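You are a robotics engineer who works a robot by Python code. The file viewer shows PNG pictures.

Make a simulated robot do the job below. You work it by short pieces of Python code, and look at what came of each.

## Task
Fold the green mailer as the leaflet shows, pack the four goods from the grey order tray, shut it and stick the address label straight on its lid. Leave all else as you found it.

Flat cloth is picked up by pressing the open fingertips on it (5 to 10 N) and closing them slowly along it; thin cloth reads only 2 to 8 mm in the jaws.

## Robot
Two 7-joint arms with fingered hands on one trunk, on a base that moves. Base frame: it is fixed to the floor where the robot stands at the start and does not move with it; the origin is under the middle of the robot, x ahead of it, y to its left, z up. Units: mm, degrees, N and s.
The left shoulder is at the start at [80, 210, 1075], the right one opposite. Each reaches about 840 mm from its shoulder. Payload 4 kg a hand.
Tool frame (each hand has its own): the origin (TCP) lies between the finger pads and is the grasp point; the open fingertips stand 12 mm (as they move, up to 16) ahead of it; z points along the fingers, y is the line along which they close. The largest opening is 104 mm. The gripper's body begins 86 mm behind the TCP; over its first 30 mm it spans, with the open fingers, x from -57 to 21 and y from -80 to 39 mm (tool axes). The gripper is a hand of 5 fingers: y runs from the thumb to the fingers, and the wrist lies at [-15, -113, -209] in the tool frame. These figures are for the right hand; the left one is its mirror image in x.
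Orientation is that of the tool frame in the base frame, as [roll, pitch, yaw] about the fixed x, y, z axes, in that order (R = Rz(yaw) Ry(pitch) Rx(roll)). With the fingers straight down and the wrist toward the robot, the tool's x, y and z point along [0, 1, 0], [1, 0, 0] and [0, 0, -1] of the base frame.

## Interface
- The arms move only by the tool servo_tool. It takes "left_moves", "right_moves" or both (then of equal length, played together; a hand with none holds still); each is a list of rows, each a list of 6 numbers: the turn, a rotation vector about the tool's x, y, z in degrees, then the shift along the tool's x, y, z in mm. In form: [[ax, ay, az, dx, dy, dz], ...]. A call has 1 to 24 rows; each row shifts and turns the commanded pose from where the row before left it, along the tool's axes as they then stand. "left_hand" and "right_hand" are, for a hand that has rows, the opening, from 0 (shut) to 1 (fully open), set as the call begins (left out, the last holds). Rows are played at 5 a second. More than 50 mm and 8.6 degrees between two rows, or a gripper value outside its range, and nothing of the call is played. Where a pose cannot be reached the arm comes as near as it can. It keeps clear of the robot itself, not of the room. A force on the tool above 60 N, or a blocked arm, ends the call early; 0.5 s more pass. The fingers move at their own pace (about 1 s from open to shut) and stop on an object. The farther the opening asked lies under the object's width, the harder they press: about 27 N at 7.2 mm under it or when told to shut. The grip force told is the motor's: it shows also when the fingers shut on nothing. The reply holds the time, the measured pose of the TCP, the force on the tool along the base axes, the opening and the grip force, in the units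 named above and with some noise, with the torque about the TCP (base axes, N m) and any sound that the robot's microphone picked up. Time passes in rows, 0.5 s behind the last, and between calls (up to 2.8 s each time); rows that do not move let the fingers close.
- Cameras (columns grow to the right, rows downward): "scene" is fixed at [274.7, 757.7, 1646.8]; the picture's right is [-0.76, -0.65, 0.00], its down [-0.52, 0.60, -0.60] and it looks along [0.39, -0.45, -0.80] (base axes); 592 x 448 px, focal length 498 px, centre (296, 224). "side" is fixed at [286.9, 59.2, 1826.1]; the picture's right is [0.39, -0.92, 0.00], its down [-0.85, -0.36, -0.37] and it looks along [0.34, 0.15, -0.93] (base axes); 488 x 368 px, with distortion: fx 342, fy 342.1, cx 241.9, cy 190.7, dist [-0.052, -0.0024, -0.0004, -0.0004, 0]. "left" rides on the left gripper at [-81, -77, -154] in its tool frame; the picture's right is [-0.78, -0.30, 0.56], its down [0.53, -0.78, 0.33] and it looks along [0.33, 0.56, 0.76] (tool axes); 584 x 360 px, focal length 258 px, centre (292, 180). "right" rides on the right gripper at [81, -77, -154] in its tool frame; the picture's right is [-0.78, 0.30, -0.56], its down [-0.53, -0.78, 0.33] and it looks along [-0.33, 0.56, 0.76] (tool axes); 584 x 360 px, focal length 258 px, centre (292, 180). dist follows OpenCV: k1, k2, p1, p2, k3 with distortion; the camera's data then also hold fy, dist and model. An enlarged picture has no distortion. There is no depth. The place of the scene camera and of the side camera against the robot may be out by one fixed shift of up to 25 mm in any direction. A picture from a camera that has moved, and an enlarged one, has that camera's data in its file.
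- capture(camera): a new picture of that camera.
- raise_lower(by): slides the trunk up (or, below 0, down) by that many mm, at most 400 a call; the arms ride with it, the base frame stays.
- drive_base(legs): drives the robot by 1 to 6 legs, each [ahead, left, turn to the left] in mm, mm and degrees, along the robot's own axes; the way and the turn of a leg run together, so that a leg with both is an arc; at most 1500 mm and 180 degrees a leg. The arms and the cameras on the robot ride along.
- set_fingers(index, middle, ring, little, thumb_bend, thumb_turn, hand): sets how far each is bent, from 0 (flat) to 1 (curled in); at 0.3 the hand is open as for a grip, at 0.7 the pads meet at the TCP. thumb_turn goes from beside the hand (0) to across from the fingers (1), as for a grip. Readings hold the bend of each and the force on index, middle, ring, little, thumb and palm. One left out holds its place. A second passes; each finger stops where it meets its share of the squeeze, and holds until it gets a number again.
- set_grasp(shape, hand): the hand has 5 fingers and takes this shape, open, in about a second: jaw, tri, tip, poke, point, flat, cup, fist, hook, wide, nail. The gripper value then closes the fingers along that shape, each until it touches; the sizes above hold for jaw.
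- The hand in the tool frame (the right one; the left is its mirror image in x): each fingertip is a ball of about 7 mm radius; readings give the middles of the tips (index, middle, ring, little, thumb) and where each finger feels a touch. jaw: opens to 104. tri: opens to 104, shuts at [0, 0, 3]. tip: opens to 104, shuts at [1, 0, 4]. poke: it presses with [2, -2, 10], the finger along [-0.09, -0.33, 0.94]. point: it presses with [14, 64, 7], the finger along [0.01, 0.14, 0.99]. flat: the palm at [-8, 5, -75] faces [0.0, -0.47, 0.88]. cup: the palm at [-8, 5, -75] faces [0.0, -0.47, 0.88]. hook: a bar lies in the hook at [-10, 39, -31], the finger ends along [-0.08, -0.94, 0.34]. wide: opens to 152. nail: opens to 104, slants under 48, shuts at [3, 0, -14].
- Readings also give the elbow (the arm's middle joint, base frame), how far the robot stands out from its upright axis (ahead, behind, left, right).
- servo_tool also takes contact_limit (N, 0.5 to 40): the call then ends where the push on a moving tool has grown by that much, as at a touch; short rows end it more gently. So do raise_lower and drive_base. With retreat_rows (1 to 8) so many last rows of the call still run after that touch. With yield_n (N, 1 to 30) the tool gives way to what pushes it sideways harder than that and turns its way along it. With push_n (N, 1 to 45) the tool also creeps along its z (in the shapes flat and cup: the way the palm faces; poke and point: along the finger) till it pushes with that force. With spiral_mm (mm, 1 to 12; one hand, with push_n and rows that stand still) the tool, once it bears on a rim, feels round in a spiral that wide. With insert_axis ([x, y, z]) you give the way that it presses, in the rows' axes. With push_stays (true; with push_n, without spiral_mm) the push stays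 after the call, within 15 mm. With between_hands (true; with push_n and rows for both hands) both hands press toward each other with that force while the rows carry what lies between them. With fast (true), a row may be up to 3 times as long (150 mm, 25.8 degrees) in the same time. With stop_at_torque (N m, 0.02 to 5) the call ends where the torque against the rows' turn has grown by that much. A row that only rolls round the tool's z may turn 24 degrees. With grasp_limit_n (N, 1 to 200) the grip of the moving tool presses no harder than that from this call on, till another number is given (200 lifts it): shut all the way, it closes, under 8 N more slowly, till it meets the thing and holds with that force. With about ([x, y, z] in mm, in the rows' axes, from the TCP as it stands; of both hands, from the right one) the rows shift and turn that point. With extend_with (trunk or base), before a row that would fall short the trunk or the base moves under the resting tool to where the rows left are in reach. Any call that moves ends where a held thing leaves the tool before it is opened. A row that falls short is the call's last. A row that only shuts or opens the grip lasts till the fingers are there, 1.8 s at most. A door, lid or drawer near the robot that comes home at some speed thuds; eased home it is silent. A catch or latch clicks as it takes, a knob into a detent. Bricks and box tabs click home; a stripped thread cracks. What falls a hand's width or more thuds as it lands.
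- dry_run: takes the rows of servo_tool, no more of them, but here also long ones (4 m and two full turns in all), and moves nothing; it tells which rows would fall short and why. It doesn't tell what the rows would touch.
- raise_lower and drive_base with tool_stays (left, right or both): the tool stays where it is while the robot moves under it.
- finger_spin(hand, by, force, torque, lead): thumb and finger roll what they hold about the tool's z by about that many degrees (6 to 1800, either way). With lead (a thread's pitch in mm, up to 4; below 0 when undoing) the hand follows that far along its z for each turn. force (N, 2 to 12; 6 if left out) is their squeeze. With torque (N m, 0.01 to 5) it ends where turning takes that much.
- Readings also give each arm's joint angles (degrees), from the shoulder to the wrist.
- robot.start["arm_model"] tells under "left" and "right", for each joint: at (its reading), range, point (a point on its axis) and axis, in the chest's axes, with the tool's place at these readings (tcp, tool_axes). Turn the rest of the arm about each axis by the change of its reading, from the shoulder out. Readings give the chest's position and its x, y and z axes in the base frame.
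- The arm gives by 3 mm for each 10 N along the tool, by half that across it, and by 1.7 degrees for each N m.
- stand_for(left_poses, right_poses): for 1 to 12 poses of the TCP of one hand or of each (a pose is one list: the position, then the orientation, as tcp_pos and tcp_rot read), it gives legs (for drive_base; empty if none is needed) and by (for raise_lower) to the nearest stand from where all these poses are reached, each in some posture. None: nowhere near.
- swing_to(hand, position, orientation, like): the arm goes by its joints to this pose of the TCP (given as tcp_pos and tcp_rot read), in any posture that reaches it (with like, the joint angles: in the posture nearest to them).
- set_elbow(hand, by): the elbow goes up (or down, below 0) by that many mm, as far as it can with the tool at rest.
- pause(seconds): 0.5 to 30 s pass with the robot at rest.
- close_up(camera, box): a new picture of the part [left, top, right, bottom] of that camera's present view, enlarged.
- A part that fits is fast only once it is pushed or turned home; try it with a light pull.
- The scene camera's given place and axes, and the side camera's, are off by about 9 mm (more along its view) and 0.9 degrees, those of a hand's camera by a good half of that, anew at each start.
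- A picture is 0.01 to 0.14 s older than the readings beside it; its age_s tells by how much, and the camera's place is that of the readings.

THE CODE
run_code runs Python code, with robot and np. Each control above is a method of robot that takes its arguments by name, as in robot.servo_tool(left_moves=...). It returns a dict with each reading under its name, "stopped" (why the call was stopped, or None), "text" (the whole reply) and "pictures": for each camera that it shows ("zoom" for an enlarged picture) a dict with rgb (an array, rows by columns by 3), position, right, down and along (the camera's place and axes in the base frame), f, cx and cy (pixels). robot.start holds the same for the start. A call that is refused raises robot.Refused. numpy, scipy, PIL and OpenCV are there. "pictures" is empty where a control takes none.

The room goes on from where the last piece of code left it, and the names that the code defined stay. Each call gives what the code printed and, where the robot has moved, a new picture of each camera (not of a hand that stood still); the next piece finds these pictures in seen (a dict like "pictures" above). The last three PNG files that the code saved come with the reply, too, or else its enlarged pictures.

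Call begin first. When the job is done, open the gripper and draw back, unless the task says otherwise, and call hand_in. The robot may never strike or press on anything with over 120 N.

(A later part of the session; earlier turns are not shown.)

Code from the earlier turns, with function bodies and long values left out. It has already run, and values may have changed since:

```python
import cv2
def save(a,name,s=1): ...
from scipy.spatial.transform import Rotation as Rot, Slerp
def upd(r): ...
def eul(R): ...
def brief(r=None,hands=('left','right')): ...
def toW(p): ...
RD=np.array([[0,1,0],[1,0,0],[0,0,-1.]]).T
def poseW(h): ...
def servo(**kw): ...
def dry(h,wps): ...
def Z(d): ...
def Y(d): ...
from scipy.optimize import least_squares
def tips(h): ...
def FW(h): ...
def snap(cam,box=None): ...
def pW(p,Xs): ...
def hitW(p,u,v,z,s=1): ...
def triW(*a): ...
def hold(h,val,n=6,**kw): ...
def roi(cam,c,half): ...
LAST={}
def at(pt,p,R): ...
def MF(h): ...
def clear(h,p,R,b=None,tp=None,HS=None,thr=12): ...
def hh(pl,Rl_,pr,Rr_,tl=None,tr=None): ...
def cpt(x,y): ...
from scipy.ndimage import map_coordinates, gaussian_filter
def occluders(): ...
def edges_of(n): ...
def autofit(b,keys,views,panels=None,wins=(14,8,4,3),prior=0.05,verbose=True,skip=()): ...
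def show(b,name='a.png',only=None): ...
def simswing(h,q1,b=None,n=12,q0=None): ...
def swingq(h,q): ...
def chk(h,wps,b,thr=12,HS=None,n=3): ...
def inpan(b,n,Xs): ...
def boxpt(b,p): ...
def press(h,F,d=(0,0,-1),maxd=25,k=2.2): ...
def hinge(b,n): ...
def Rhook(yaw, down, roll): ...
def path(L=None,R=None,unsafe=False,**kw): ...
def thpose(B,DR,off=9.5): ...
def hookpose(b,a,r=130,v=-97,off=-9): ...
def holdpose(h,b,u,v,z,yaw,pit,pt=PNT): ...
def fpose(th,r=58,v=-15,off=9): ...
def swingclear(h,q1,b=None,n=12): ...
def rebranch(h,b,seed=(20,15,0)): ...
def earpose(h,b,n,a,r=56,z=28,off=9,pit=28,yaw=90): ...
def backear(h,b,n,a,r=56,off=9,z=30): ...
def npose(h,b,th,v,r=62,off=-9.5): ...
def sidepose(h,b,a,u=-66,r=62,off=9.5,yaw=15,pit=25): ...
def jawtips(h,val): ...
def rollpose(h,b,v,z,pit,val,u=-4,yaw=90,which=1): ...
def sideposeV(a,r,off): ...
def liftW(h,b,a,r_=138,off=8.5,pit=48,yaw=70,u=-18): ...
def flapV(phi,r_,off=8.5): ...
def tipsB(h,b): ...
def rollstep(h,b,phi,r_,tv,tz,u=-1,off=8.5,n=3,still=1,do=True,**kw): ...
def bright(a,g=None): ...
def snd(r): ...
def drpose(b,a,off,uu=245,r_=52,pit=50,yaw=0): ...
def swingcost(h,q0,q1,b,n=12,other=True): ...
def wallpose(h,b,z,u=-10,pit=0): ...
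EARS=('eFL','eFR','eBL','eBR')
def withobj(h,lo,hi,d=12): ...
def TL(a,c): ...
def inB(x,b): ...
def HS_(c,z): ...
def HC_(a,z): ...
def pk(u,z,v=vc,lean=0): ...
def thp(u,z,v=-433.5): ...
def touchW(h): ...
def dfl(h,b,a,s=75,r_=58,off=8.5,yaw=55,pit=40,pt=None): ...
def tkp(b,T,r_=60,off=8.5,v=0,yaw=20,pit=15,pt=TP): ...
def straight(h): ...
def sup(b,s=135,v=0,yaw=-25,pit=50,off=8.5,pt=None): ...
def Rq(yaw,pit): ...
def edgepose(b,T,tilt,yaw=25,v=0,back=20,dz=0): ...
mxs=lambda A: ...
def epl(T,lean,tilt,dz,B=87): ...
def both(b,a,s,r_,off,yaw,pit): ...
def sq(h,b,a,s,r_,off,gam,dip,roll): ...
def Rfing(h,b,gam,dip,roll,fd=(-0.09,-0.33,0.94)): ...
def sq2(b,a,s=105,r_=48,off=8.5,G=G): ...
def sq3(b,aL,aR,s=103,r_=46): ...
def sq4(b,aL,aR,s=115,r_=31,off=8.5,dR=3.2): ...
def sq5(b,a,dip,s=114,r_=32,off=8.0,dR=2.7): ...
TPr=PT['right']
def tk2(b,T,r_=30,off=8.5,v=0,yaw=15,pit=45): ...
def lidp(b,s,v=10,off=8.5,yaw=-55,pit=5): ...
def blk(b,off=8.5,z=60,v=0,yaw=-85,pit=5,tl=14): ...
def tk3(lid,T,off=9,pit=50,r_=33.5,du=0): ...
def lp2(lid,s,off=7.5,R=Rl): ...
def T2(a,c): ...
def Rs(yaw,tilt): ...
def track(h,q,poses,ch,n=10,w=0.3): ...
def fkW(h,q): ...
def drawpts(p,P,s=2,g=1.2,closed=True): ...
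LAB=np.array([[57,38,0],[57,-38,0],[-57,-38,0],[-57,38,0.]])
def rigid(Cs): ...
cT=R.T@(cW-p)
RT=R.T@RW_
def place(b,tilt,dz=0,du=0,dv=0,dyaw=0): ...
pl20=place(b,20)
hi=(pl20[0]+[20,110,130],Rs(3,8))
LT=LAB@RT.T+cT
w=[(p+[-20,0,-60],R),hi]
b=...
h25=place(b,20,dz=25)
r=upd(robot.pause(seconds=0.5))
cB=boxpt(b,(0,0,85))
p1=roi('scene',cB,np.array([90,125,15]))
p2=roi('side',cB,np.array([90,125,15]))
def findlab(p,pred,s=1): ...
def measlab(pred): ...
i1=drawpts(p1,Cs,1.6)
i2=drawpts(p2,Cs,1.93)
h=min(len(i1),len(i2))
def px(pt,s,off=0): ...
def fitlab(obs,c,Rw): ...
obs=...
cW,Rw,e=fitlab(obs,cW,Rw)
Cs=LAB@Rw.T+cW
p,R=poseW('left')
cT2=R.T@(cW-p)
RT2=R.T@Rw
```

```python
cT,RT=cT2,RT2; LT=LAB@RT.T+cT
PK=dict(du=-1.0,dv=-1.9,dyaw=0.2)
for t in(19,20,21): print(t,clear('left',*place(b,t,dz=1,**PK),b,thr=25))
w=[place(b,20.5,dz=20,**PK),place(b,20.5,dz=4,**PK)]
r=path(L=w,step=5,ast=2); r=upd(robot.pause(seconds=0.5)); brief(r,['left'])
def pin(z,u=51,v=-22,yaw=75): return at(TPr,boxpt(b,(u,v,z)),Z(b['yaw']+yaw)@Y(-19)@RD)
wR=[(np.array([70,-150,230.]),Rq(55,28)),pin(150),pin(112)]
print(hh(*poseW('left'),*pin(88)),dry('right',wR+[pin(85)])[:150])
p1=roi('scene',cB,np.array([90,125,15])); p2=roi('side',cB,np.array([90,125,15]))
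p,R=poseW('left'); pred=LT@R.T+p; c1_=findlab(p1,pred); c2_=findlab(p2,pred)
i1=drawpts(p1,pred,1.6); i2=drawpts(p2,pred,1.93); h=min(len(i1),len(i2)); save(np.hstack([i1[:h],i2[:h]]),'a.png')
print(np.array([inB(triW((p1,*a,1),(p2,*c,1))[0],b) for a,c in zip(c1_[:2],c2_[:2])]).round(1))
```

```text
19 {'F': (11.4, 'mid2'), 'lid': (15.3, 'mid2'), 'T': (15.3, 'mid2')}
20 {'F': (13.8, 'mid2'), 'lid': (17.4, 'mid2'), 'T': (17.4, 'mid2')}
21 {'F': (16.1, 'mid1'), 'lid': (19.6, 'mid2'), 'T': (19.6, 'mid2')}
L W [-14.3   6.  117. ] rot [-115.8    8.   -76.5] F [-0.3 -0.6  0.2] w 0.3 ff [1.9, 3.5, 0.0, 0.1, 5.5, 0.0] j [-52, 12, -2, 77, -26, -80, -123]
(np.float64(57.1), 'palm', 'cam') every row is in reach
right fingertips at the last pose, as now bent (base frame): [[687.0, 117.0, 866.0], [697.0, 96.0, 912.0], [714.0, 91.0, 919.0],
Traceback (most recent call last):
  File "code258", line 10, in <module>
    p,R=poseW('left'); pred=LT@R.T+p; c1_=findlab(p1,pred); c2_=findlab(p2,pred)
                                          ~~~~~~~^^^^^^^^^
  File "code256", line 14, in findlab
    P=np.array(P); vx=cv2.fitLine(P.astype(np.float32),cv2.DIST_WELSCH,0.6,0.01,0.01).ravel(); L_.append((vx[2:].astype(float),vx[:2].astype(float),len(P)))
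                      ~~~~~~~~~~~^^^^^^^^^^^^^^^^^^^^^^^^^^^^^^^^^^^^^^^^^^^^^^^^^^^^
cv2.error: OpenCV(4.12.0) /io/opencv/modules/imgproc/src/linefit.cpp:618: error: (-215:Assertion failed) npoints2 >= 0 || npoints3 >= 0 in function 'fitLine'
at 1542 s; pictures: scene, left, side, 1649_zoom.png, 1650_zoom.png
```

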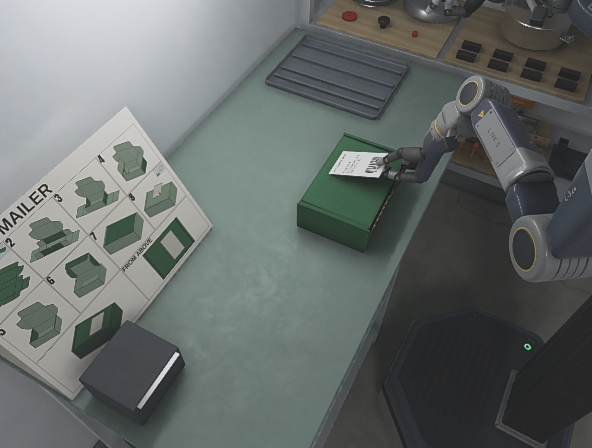

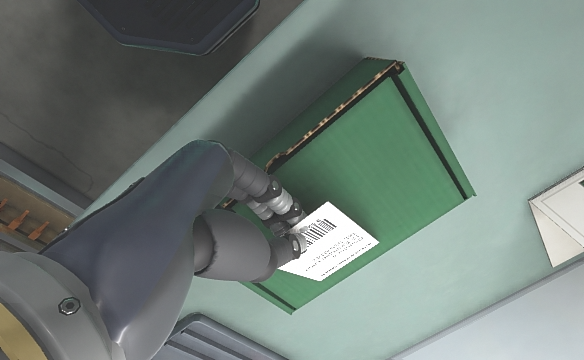

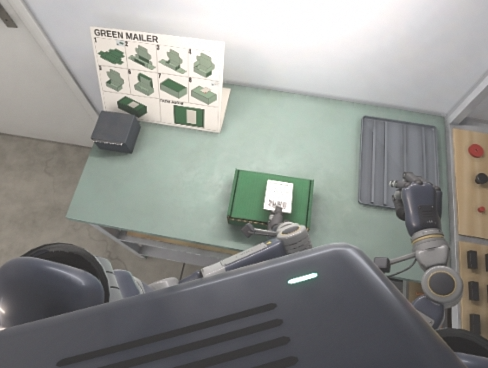

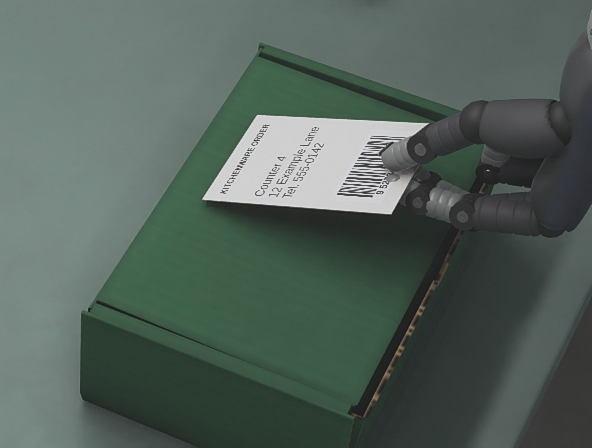

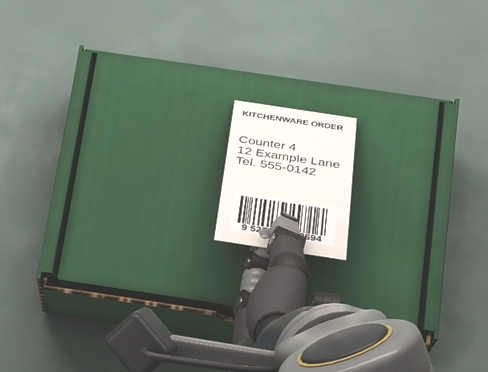

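```python
def edgefit(views,cW,Rw,wins=(12,5)):
    for win in wins:
        O=[]
        for p in views:
            im=p['rgb'].astype(np.float32); m=gaussian_filter(im.min(-1),0.7); gr=im[...,1]-im[...,0]; P3=LAB@Rw.T+cW; q=pW(p,P3)
            for i in range(4):
                a,c=q[i],q[(i+1)%4]; d=(c-a)/np.linalg.norm(c-a); n=np.array([d[1],-d[0]]); n*=np.sign(n@((a+c)/2-q.mean(0)))
                for t in np.linspace(0.05,0.95,30):
                    loc=LAB[i]*(1-t)+LAB[(i+1)%4]*t; x=pW(p,(loc@Rw.T+cW)[None])[0]
                    ss=np.arange(-win,win,0.2); pts=x+ss[:,None]*n; v=map_coordinates(m,pts.T[::-1],order=1); g=-np.gradient(v)
                    g=g*(map_coordinates(gr,(pts+3*n).T[::-1],order=1)>10)*(map_coordinates(m,(pts-2.5*n).T[::-1],order=1)>130); j=g.argmax()
                    if g[j]>3: O.append((p,loc,pts[j],n))
        def f(x):
            Rm=Rot.from_rotvec(x[3:]).as_matrix()@Rw; out=[]
            for p in views:
                o=[k for k in O if k[0] is p]
                if o: out.append(((pW(p,np.array([k[1] for k in o])@Rm.T+cW+x[:3])-np.array([k[2] for k in o]))*np.array([k[3] for k in o])).sum(1))
            return np.concatenate(out)
        s=least_squares(f,np.zeros(6),x_scale=[1,1,1,.01,.01,.01],loss='cauchy',f_scale=0.7); cW=cW+s.x[:3]; Rw=Rot.from_rotvec(s.x[3:]).as_matrix()@Rw
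    print('n',len(O),'med',np.median(np.abs(s.fun)).round(2),'rpy(box)',eul(Z(-b['yaw'])@Rw),'\n',np.array([inB(x,b) for x in LAB@Rw.T+cW]).round(1).tolist()); return cW,Rw
def seelab(cW,Rw):
    global p1,p2
    p1=roi('scene',cB,np.array([90,125,15])); p2=roi('side',cB,np.array([90,125,15])); cW,Rw=edgefit([p1,p2],cW,Rw); P=LAB@Rw.T+cW
    i1=drawpts(p1,P,1.6,1.05); i2=drawpts(p2,P,1.93,1.0); h=min(len(i1),len(i2)); save(np.hstack([i1[:h],i2[:h]]),'a.png'); return cW,Rw
p,R=poseW('left'); cW,Rw=seelab(p+R@cT,R@RT); cT=R.T@(cW-p); RT=R.T@Rw; LT=LAB@RT.T+cT
print(clear('left',*place(b,17.5,dz=1.5,**PK),b,thr=25))
r=path(L=[place(b,17.5,dz=4,**PK),place(b,17.5,dz=1.5,**PK)],step=2,ast=1); r=upd(robot.pause(seconds=0.5)); brief(r,['left'])
p,R=poseW('left'); cW,Rw=seelab(p+R@cT,R@RT)
```

```text
n 154 med 0.17 rpy(box) [ 0.4 20.8  0. ] 
 [[54.9, 16.5, 81.7], [54.7, -59.5, 81.3], [-51.8, -59.6, 121.8], [-51.7, 16.4, 122.3]]
{'F': (7.2, 'mid1'), 'lid': (11.1, 'mid2'), 'T': (11.1, 'mid2')}
L W [-16.5   3.7 107.6] rot [-112.6    7.7  -76. ] F [-0.2 -0.1 -0.1] w 0.3 ff [2.0, 3.6, 0.1, 0.0, 5.5, 0.0] j [-53, 11, -3, 75, -30, -77, -118]
n 156 med 0.19 rpy(box) [-0.1 17.5  0.3] 
 [[56.1, 15.9, 78.8], [56.6, -60.1, 78.9], [-52.1, -60.8, 113.2], [-52.6, 15.2, 113.1]]
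at 1544 s; pictures: scene, left, side, a.png
```

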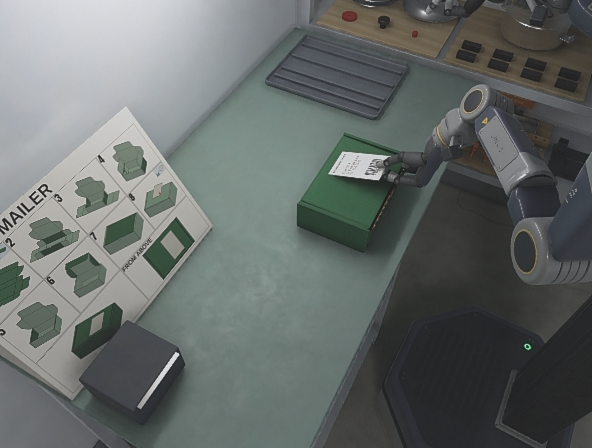

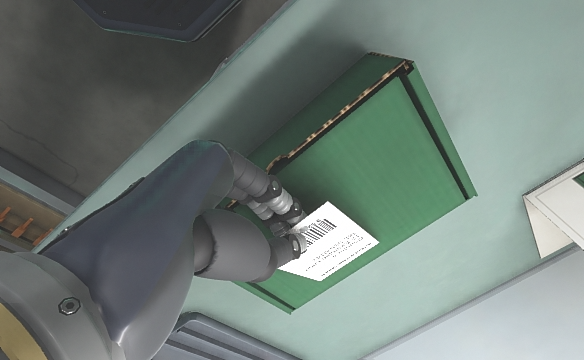

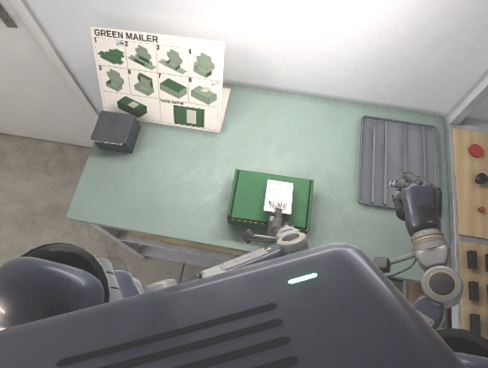

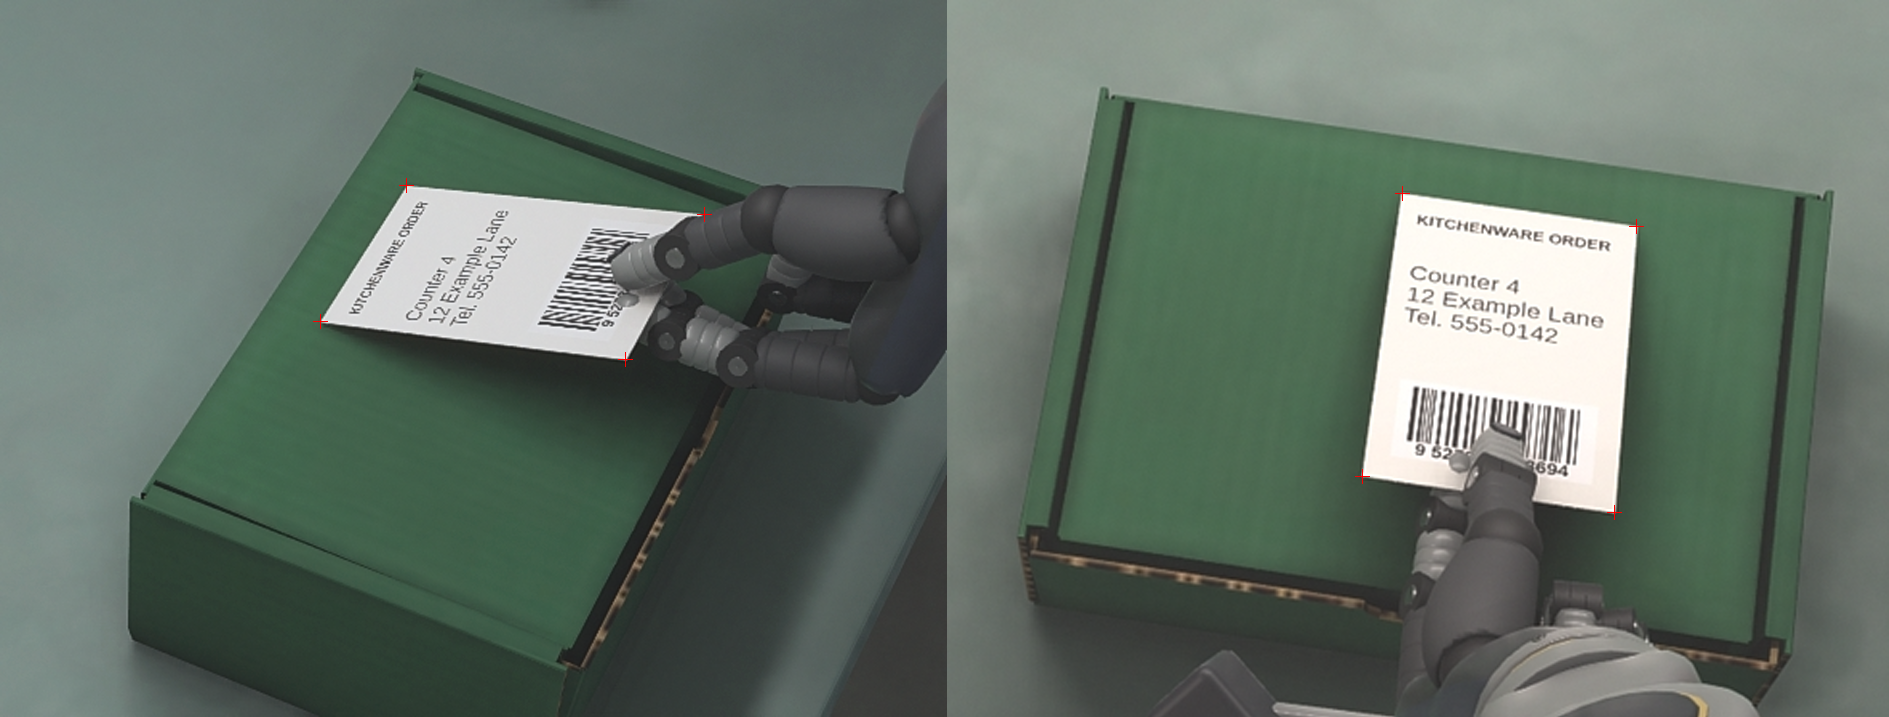

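```python
wR=[(np.array([70,-150,230.]),Rq(55,28)),pin(150,49.5),pin(102,49.5)]
if chk('right',wR,b,thr=25,n=6): r=path(R=wR,step=16); r=upd(robot.pause(seconds=0.5)); brief(r)
print(inB(tips('right')[0],b),toW(r['right_elbow']))
cW,Rw=seelab(cW,Rw)
pr_=snap('right',(200,130,420,330)); save(pr_['rgb'],'b.png',2)
```

```text
right every row is in reach | {'lid': (15.7, 'idx3', [81.0, 6.0, 104.0])}
L W [-16.4   4.2 107.6] rot [-112.6    7.7  -76. ] F [-0.1  0.9  0.1] w 0.3 ff [2.1, 3.5, 0.1, 0.0, 5.6, 0.1] j [-53, 11, -3, 75, -30, -77, -118]
R W [ 81.2   7.4 103.4] rot [161.   -0.2 178.5] F [0.7 1.4 0.9] w 0.0 ff [0.0, 0.0, 0.0, 0.0, 0.0, 0.1] j [-18, 28, 30, 50, 44, -76, -98]
[ 49.7 -20.8 100.3] [-238.2 -138.1  318.4]
n 88 med 0.19 rpy(box) [-0.5 17.5  0.2] 
 [[56.1, 16.4, 78.5], [56.6, -59.6, 79.1], [-52.1, -60.1, 113.4], [-52.6, 15.9, 112.7]]
at 1550 s; pictures: scene, right, side, a.png, b.png
```

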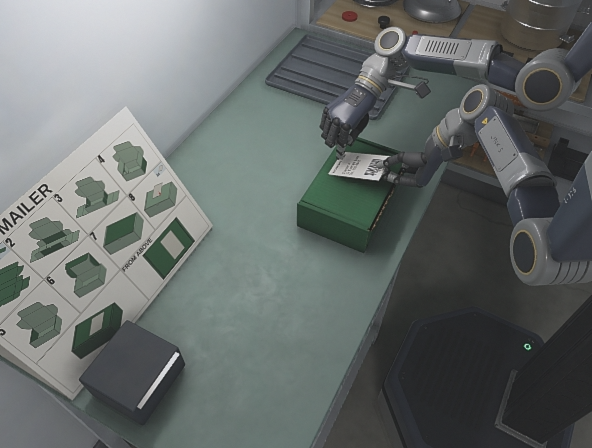

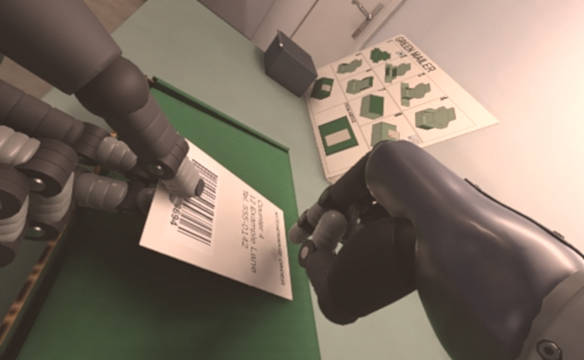

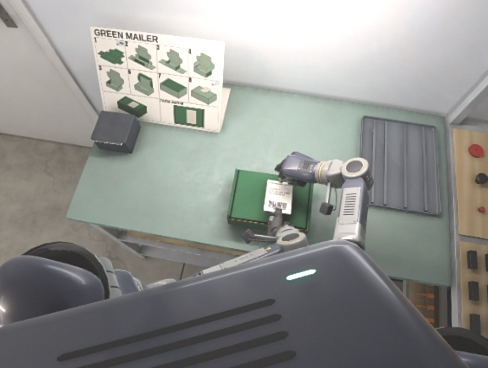

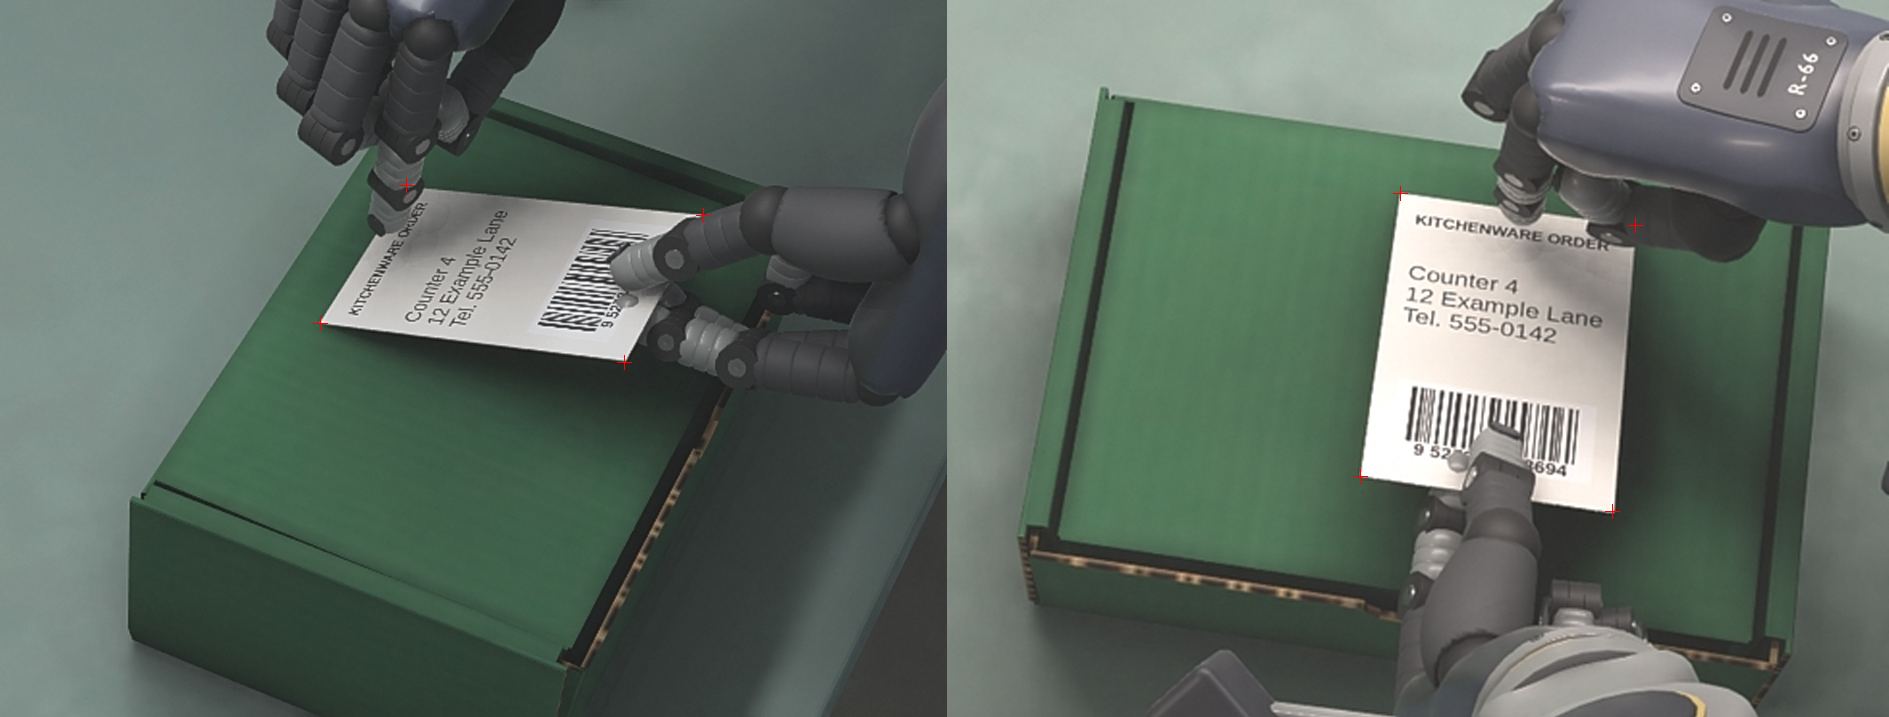

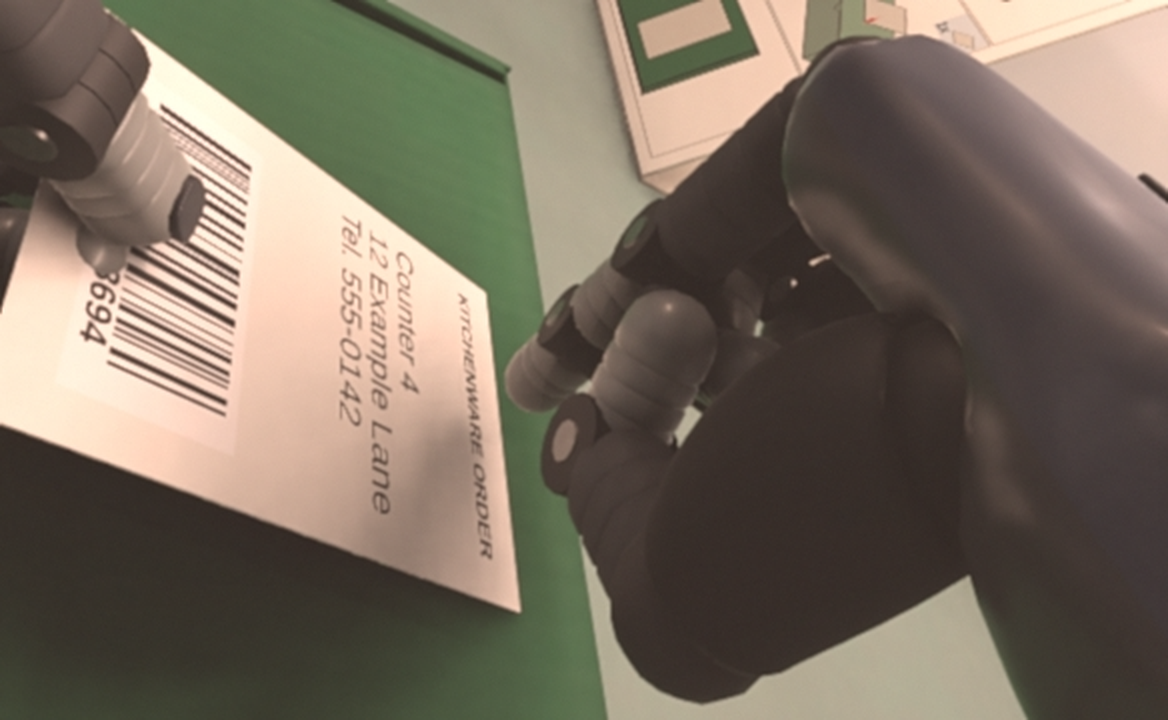

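```python
import inspect
print(b, LAB, cW, Rw)
print(poseW('left')); print(poseW('right'))
```

```text
{'u': 29.2, 'v': 27.4, 'yaw': 2.9, 'z': 1.4, 'F': 88.4, 'pitch': 0, 'B': 89.0, 'lid': 92.5, 'roll': 0, 'DR': 97.4, 'eBR': 90, 'DL': 94.2, 'eBL': 90, 'eFR': 90, 'eFL': 90, 'SL': 89.6, 'IL': 90.0, 'PL': 90.0, 'SR': 87.1, 'PR': 90, 'IR': 90, 'T': 88} [[ 57.  38.   0.]
 [ 57. -38.   0.]
 [-57. -38.   0.]
 [-57.  38.   0.]] [32.3  5.6 95.9] [[ 1.  -0.1  0.3]
 [ 0.1  1.   0. ]
 [-0.3 -0.   1. ]]
(array([-16.4,   4.2, 107.6]), array([[ 0.1, -0.4,  0.9],
       [-1. ,  0.1,  0.1],
       [-0.1, -0.9, -0.4]]))
(array([ 81.2,   7.4, 103.4]), array([[-1. ,  0.2,  0.1],
       [ 0.2,  0.9,  0.3],
       [ 0. ,  0.3, -0.9]]))
at 1550 s; pictures: none, as the robot has not moved
```

```python
cW,Rw=seelab(cW,Rw)
print(cW)
print('R tips',inB(tips('right'),b)); print('L tips',inB(tips('left'),b))
brief()
p=snap('right'); save(bright(p['rgb'],1.2),'b.png')
p=snap('left'); save(bright(p['rgb'],1.2),'c.png')
```

```text
n 87 med 0.15 rpy(box) [-0.5 17.5  0.3] 
 [[56.1, 16.3, 78.4], [56.6, -59.6, 79.1], [-52.1, -60.1, 113.4], [-52.6, 15.9, 112.8]]
[32.3  5.6 95.9]
R tips [[ 49.7 -20.8 100.3]
 [ 54.3 -42.9 146.4]
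 [ 68.6 -52.5 152.5]
 [ 79.6 -60.2 158.2]
 [ 41.  -37.2 141. ]]
L tips [[ -45.   -11.1  102.9]
 [ -43.8  -28.3  102.2]
 [-106.4  -49.6  132.6]
 [-108.9  -62.2  135.2]
 [ -40.7  -22.1  113.7]]
L W [-16.4   4.2 107.6] rot [-112.6    7.7  -76. ] F [-0.1  0.9  0.1] w 0.3 ff [2.1, 3.5, 0.1, 0.0, 5.6, 0.1] j [-53, 11, -3, 75, -30, -77, -118]
R W [ 81.2   7.4 103.4] rot [161.   -0.2 178.5] F [0.7 1.4 0.9] w 0.0 ff [0.0, 0.0, 0.0, 0.0, 0.0, 0.1] j [-18, 28, 30, 50, 44, -76, -98]
at 1550 s; pictures: a.png, b.png, c.png
```

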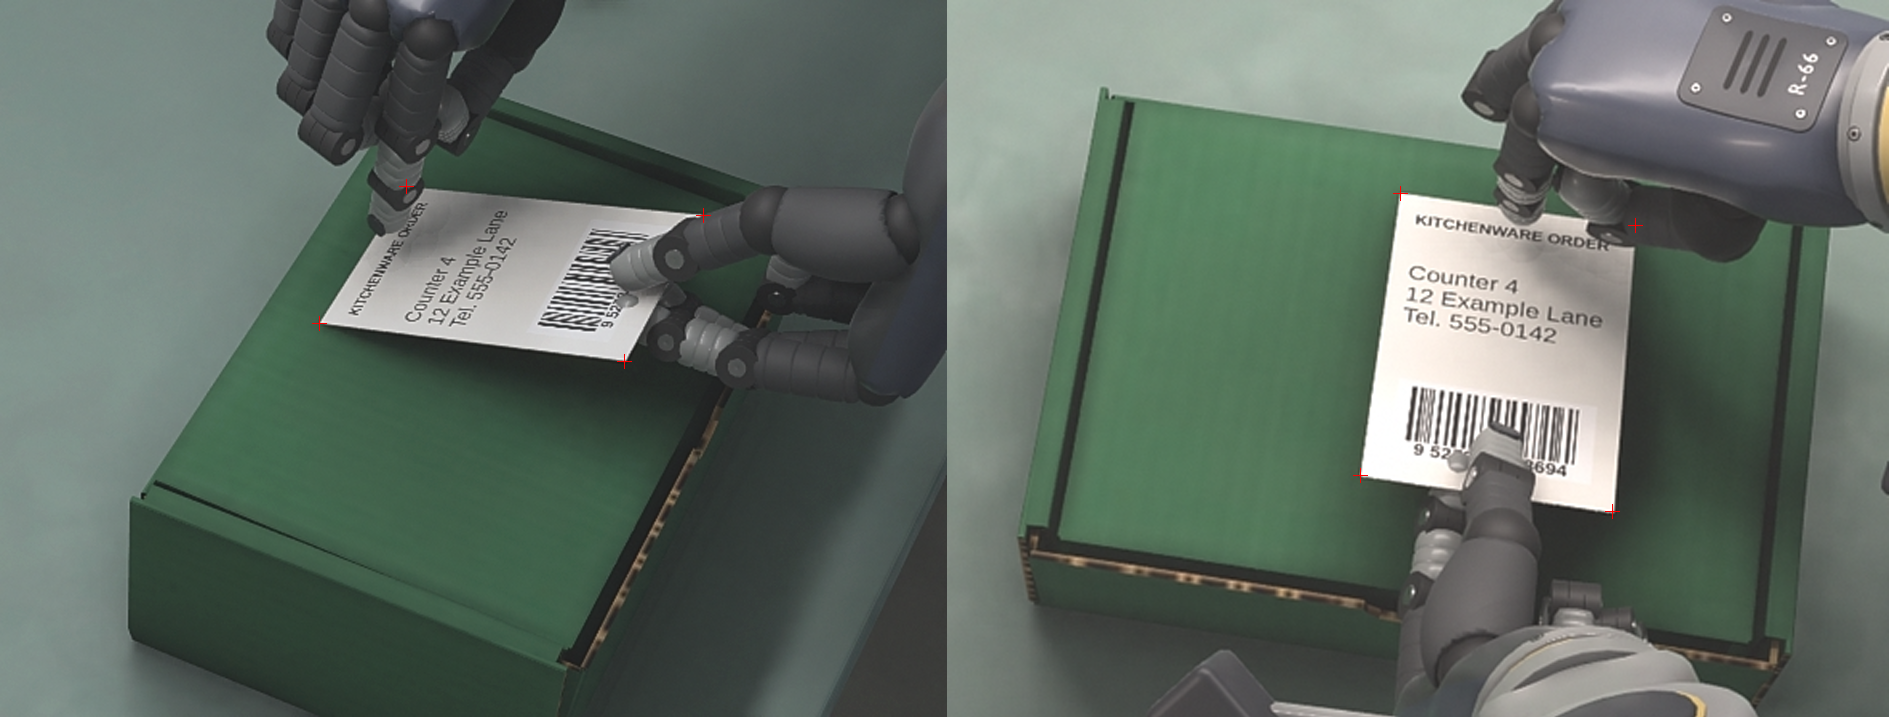

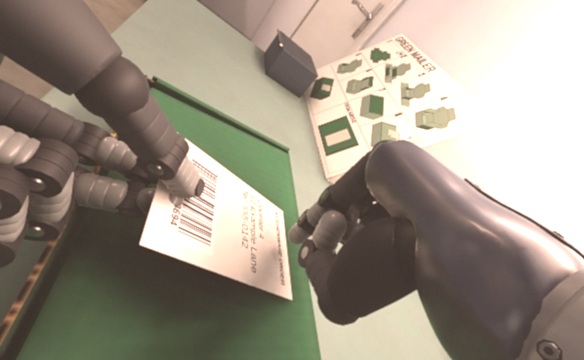

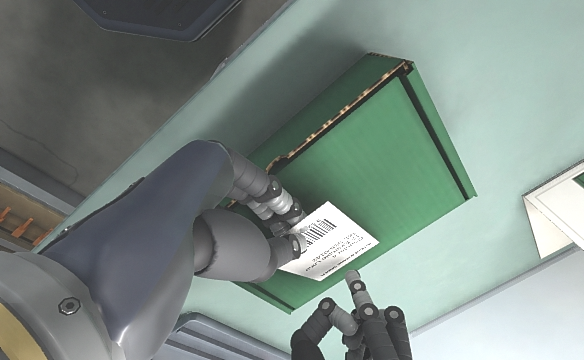

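```python
r=path(R=[pin(92,49.5)],step=4)
r=servo(right_moves=[[0]*6]*5)
brief(); print('R tips',inB(tips('right'),b)[0], MF('right'))
cW,Rw=seelab(cW,Rw)
```

```text
L W [-16.5   4.1 107.6] rot [-112.6    7.7  -76. ] F [ 0.5 -0.2  0.4] w 0.3 ff [2.1, 3.5, 0.0, 0.1, 5.5, 0.0] j [-53, 11, -3, 75, -30, -77, -118]
R W [80.7  5.9 94.3] rot [160.7   0.1 178.9] F [-0.7 -0.5  0.2] w 0.0 ff [0.0, 0.0, 0.1, 0.1, 0.0, 0.0] j [-18, 29, 30, 48, 44, -76, -100]
R tips [ 49.2 -22.2  91.2] [ 0.5 -0.  -0.1]
n 74 med 0.05 rpy(box) [-0.4 17.5  0.3] 
 [[56.1, 16.4, 78.6], [56.7, -59.6, 79.2], [-52.1, -60.1, 113.4], [-52.7, 15.8, 112.9]]
at 1552 s; pictures: scene, right, side, a.png
```

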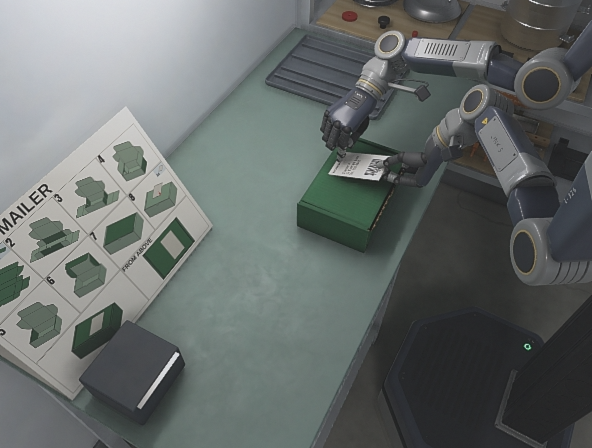

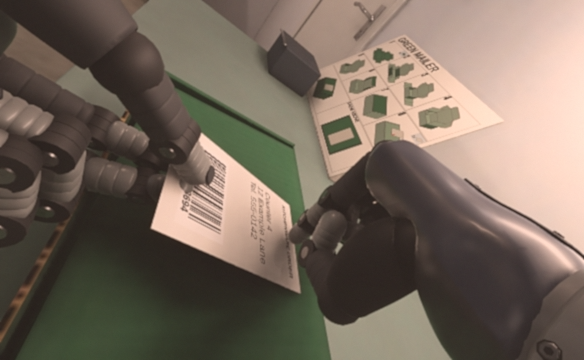

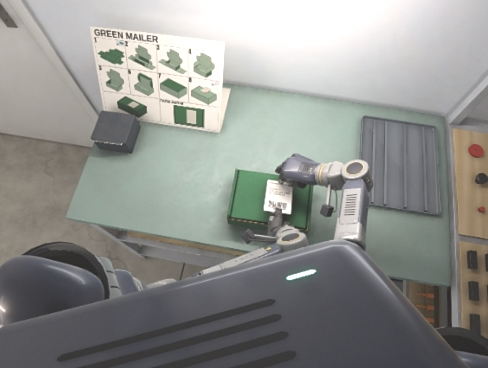

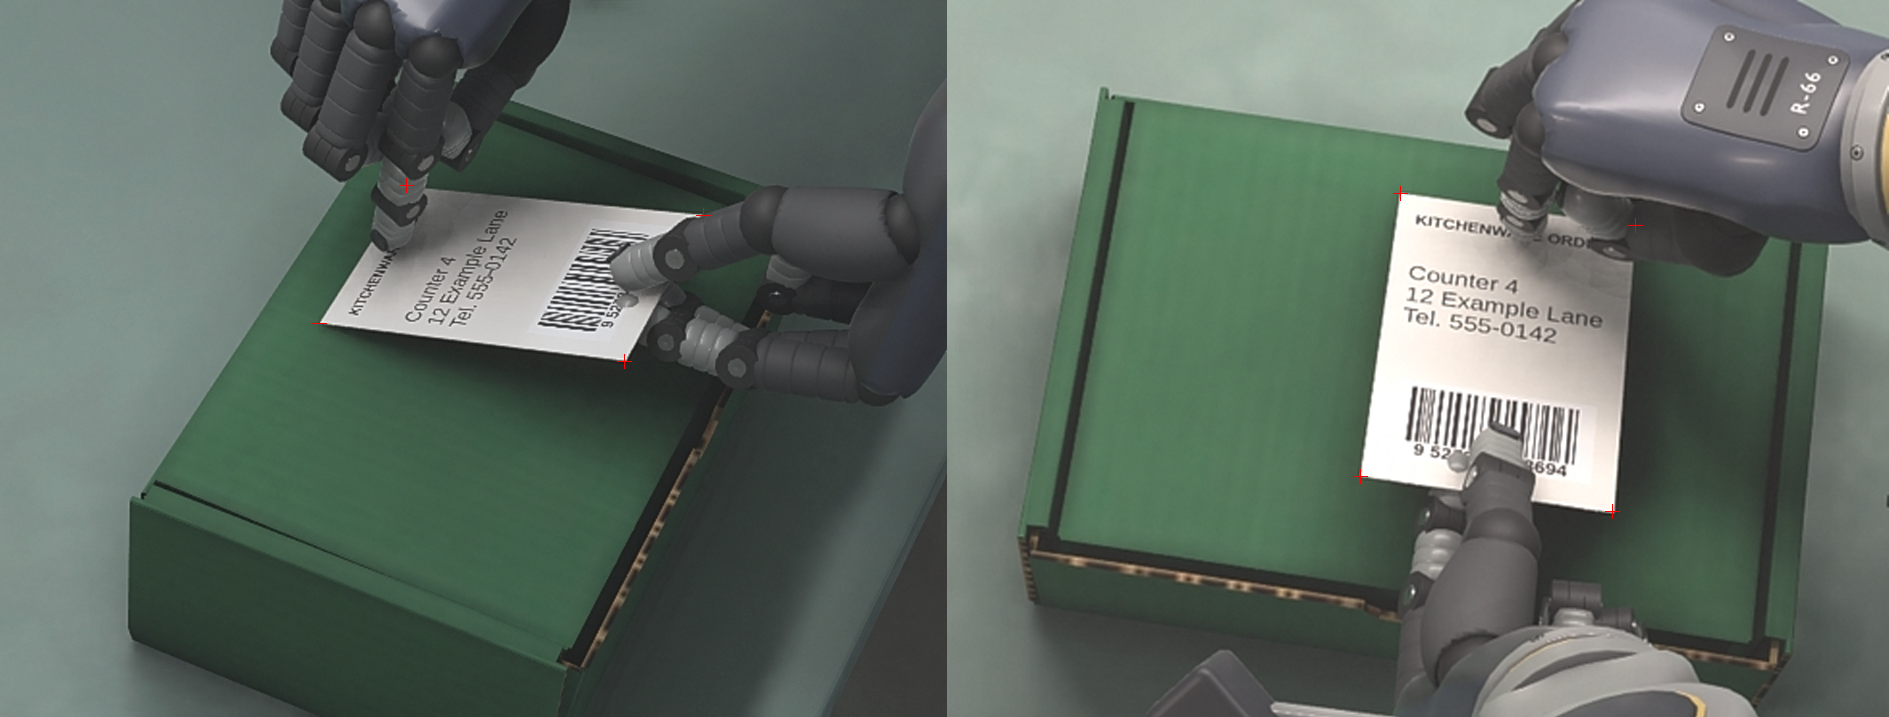

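```python
p=snap('side',(110,60,230,140)); save(bright(p['rgb'],1.0),'b.png')
p=snap('scene',(60,150,220,370)); save(bright(p['rgb'],1.4),'c.png')
```

```text
at 1552 s; pictures: b.png, c.png
```

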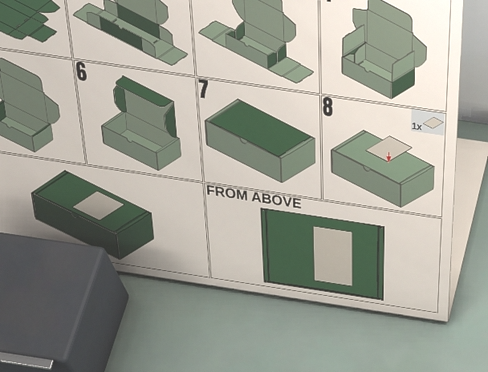

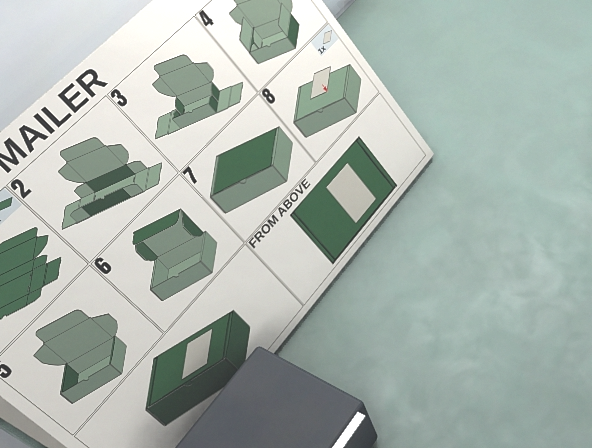

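```python
r=servo(right_moves=[[0]*6]*14,push_n=1.6,push_stays=True)
print(r['text'][-700:])
brief(); print('R tips',inB(tips('right'),b)[0], MF('right'))
cW,Rw=seelab(cW,Rw)
```

```text
0.0
right_shape: poke
right_bend: [0.71, 0.93, 0.95, 0.96, 1.0, 1.0]
right_finger forces: [1.7, 0.0, 0.0, 0.0, 0.1, 0.0]
right_fingertips: [[1.6, 0.4, 3.4], [-8.5, -3.6, -46.7], [-24.7, -6.8, -54.4], [-37.4, -9.3, -61.3], [5.8, -3.5, -41.0]]
right_touch: [[4.9, 0.8, 10.4], -, -, -, -]
right_joint angles: [-16.9, 29.2, 29.9, 46.1, 44.2, -74.7, -101.5]
right_elbow: [404.8, -86.7, 1102.4]
right joints allow a turn about the tool's z of: [60.0, -40.0]
trunk travel left (down, up): [-748.0, 92.0]
robot x, y, heading: [180.2, 31.2, 11.3]
stands out: [577.0, 270.0, 300.0, 291.0]
chest position: [180.7, 33.2, 1372.3]
chest axes: [[0.9818, 0.19, -0.002], [-0.19, 0.9818, 0.0002], [0.002, 0.0002, 1.0]]
L W [-16.6   4.1 107.6] rot [-112.6    7.7  -76. ] F [ 0.2 -0.6 -0.2] w 0.3 ff [2.3, 3.4, 0.0, 0.1, 5.6, 0.0] j [-53, 11, -3, 75, -30, -77, -118]
R W [81.8  5.9 87.5] rot [160.7   0.1 178.9] F [1.2 1.1 1.5] w 0.0 ff [1.7, 0.0, 0.0, 0.0, 0.1, 0.0] j [-17, 29, 30, 46, 44, -75, -102]
R tips [ 50.3 -22.3  84.4] [0.1 0.  0.7]
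n 71 med 0.11 rpy(box) [-0.3 17.7  0.6] 
 [[55.4, 16.7, 78.1], [56.3, -59.3, 78.5], [-52.3, -60.4, 113.1], [-53.2, 15.6, 112.7]]
at 1555 s; pictures: scene, right, side, a.png
```

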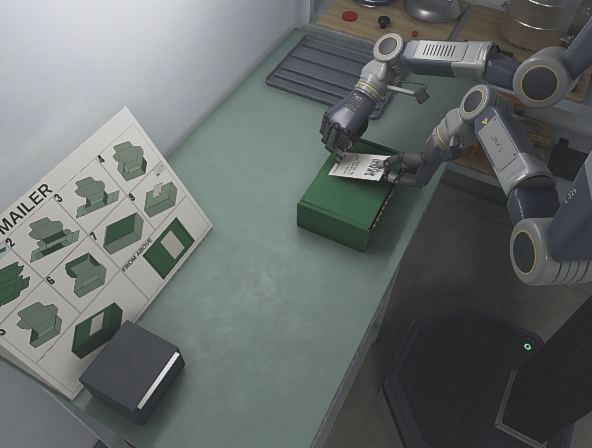

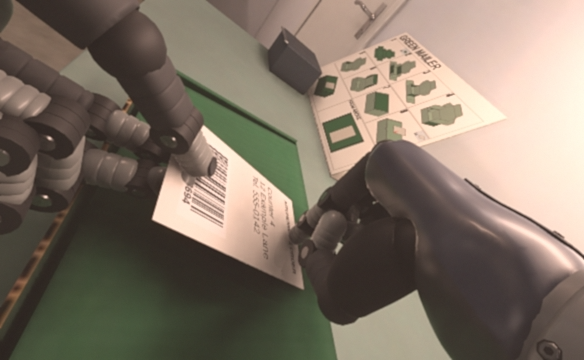

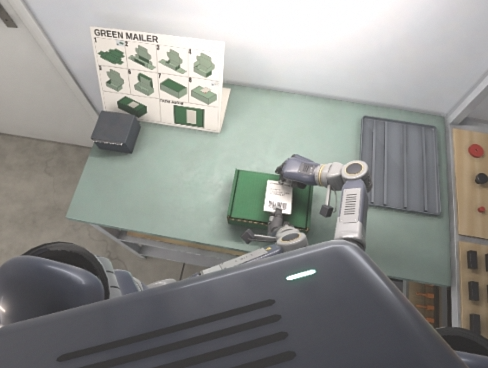

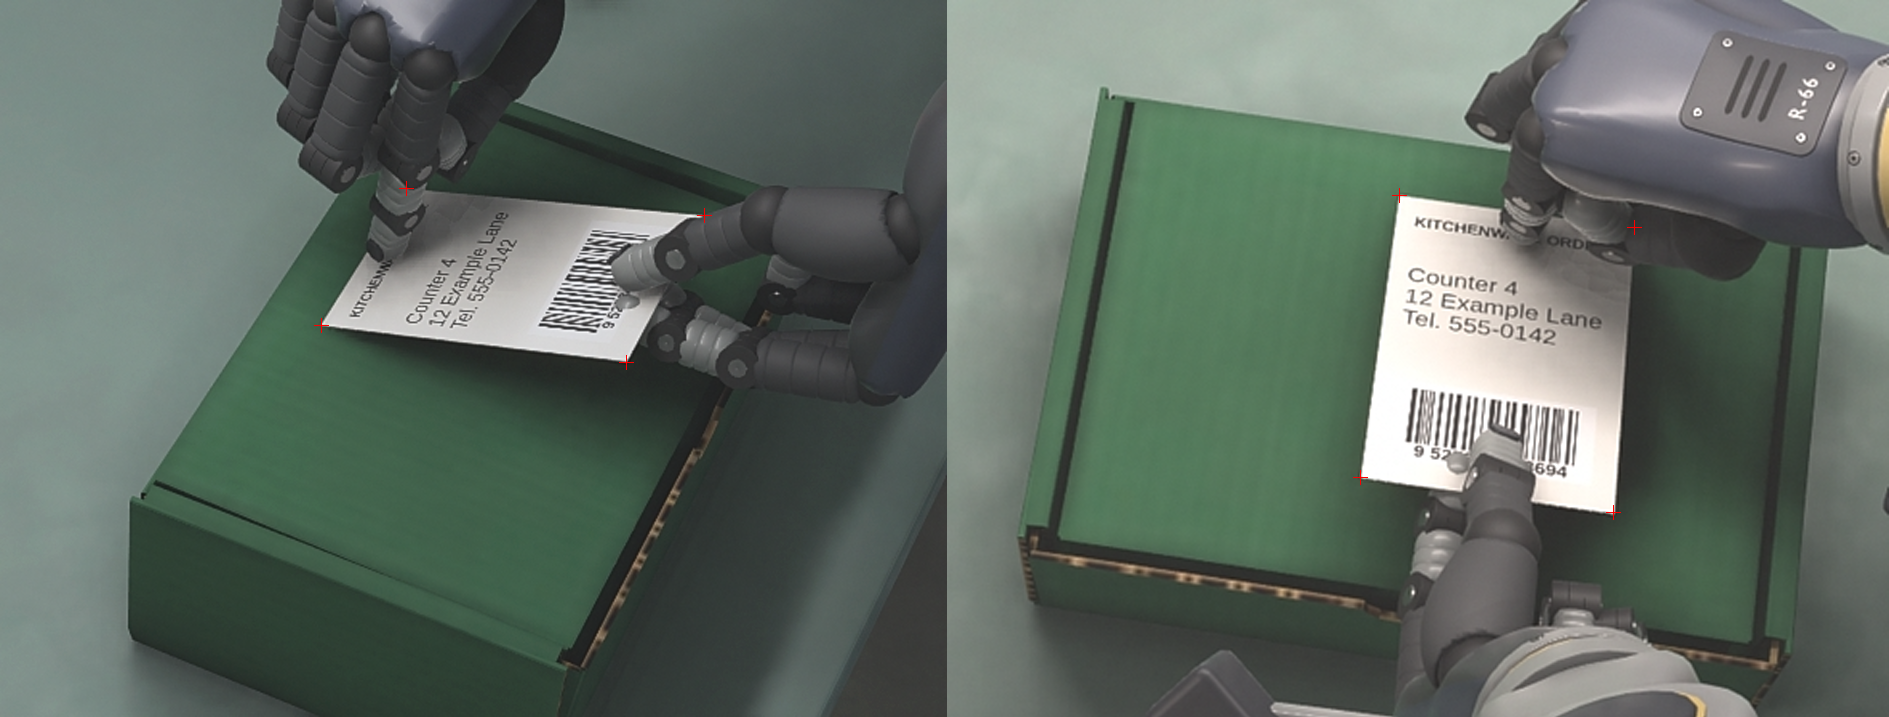

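```python
r=hold('left',0.075,n=6)
brief(); print('R tips',inB(tips('right'),b)[0]); print('L tips',inB(tips('left'),b))
cW,Rw=seelab(cW,Rw)
```

```text
L W [-16.5   4.1 107.6] rot [-112.6    7.7  -76. ] F [ 0.2 -0.7 -0.6] w 6.0 ff [0.1, 0.0, 0.0, 0.0, 0.0, 0.0] j [-53, 11, -3, 75, -30, -77, -118]
R W [81.6  5.  88.1] rot [160.7   0.1 178.9] F [ 0.8 -1.3  1.4] w 0.0 ff [1.3, 0.0, 0.1, 0.0, 0.1, 0.0] j [-17, 29, 30, 46, 44, -75, -102]
R tips [ 50.1 -23.1  85. ]
L tips [[ -46.9  -10.1   96.8]
 [ -47.1  -26.8   95.2]
 [ -94.8  -50.   132.2]
 [-100.3  -61.   134.1]
 [ -38.7  -21.5  117.9]]
n 69 med 0.15 rpy(box) [-0.5 15.6  0.7] 
 [[54.7, 16.1, 77.8], [55.8, -59.9, 78.5], [-54.0, -61.3, 109.1], [-55.1, 14.7, 108.5]]
at 1558 s; pictures: scene, left, side, a.png
```

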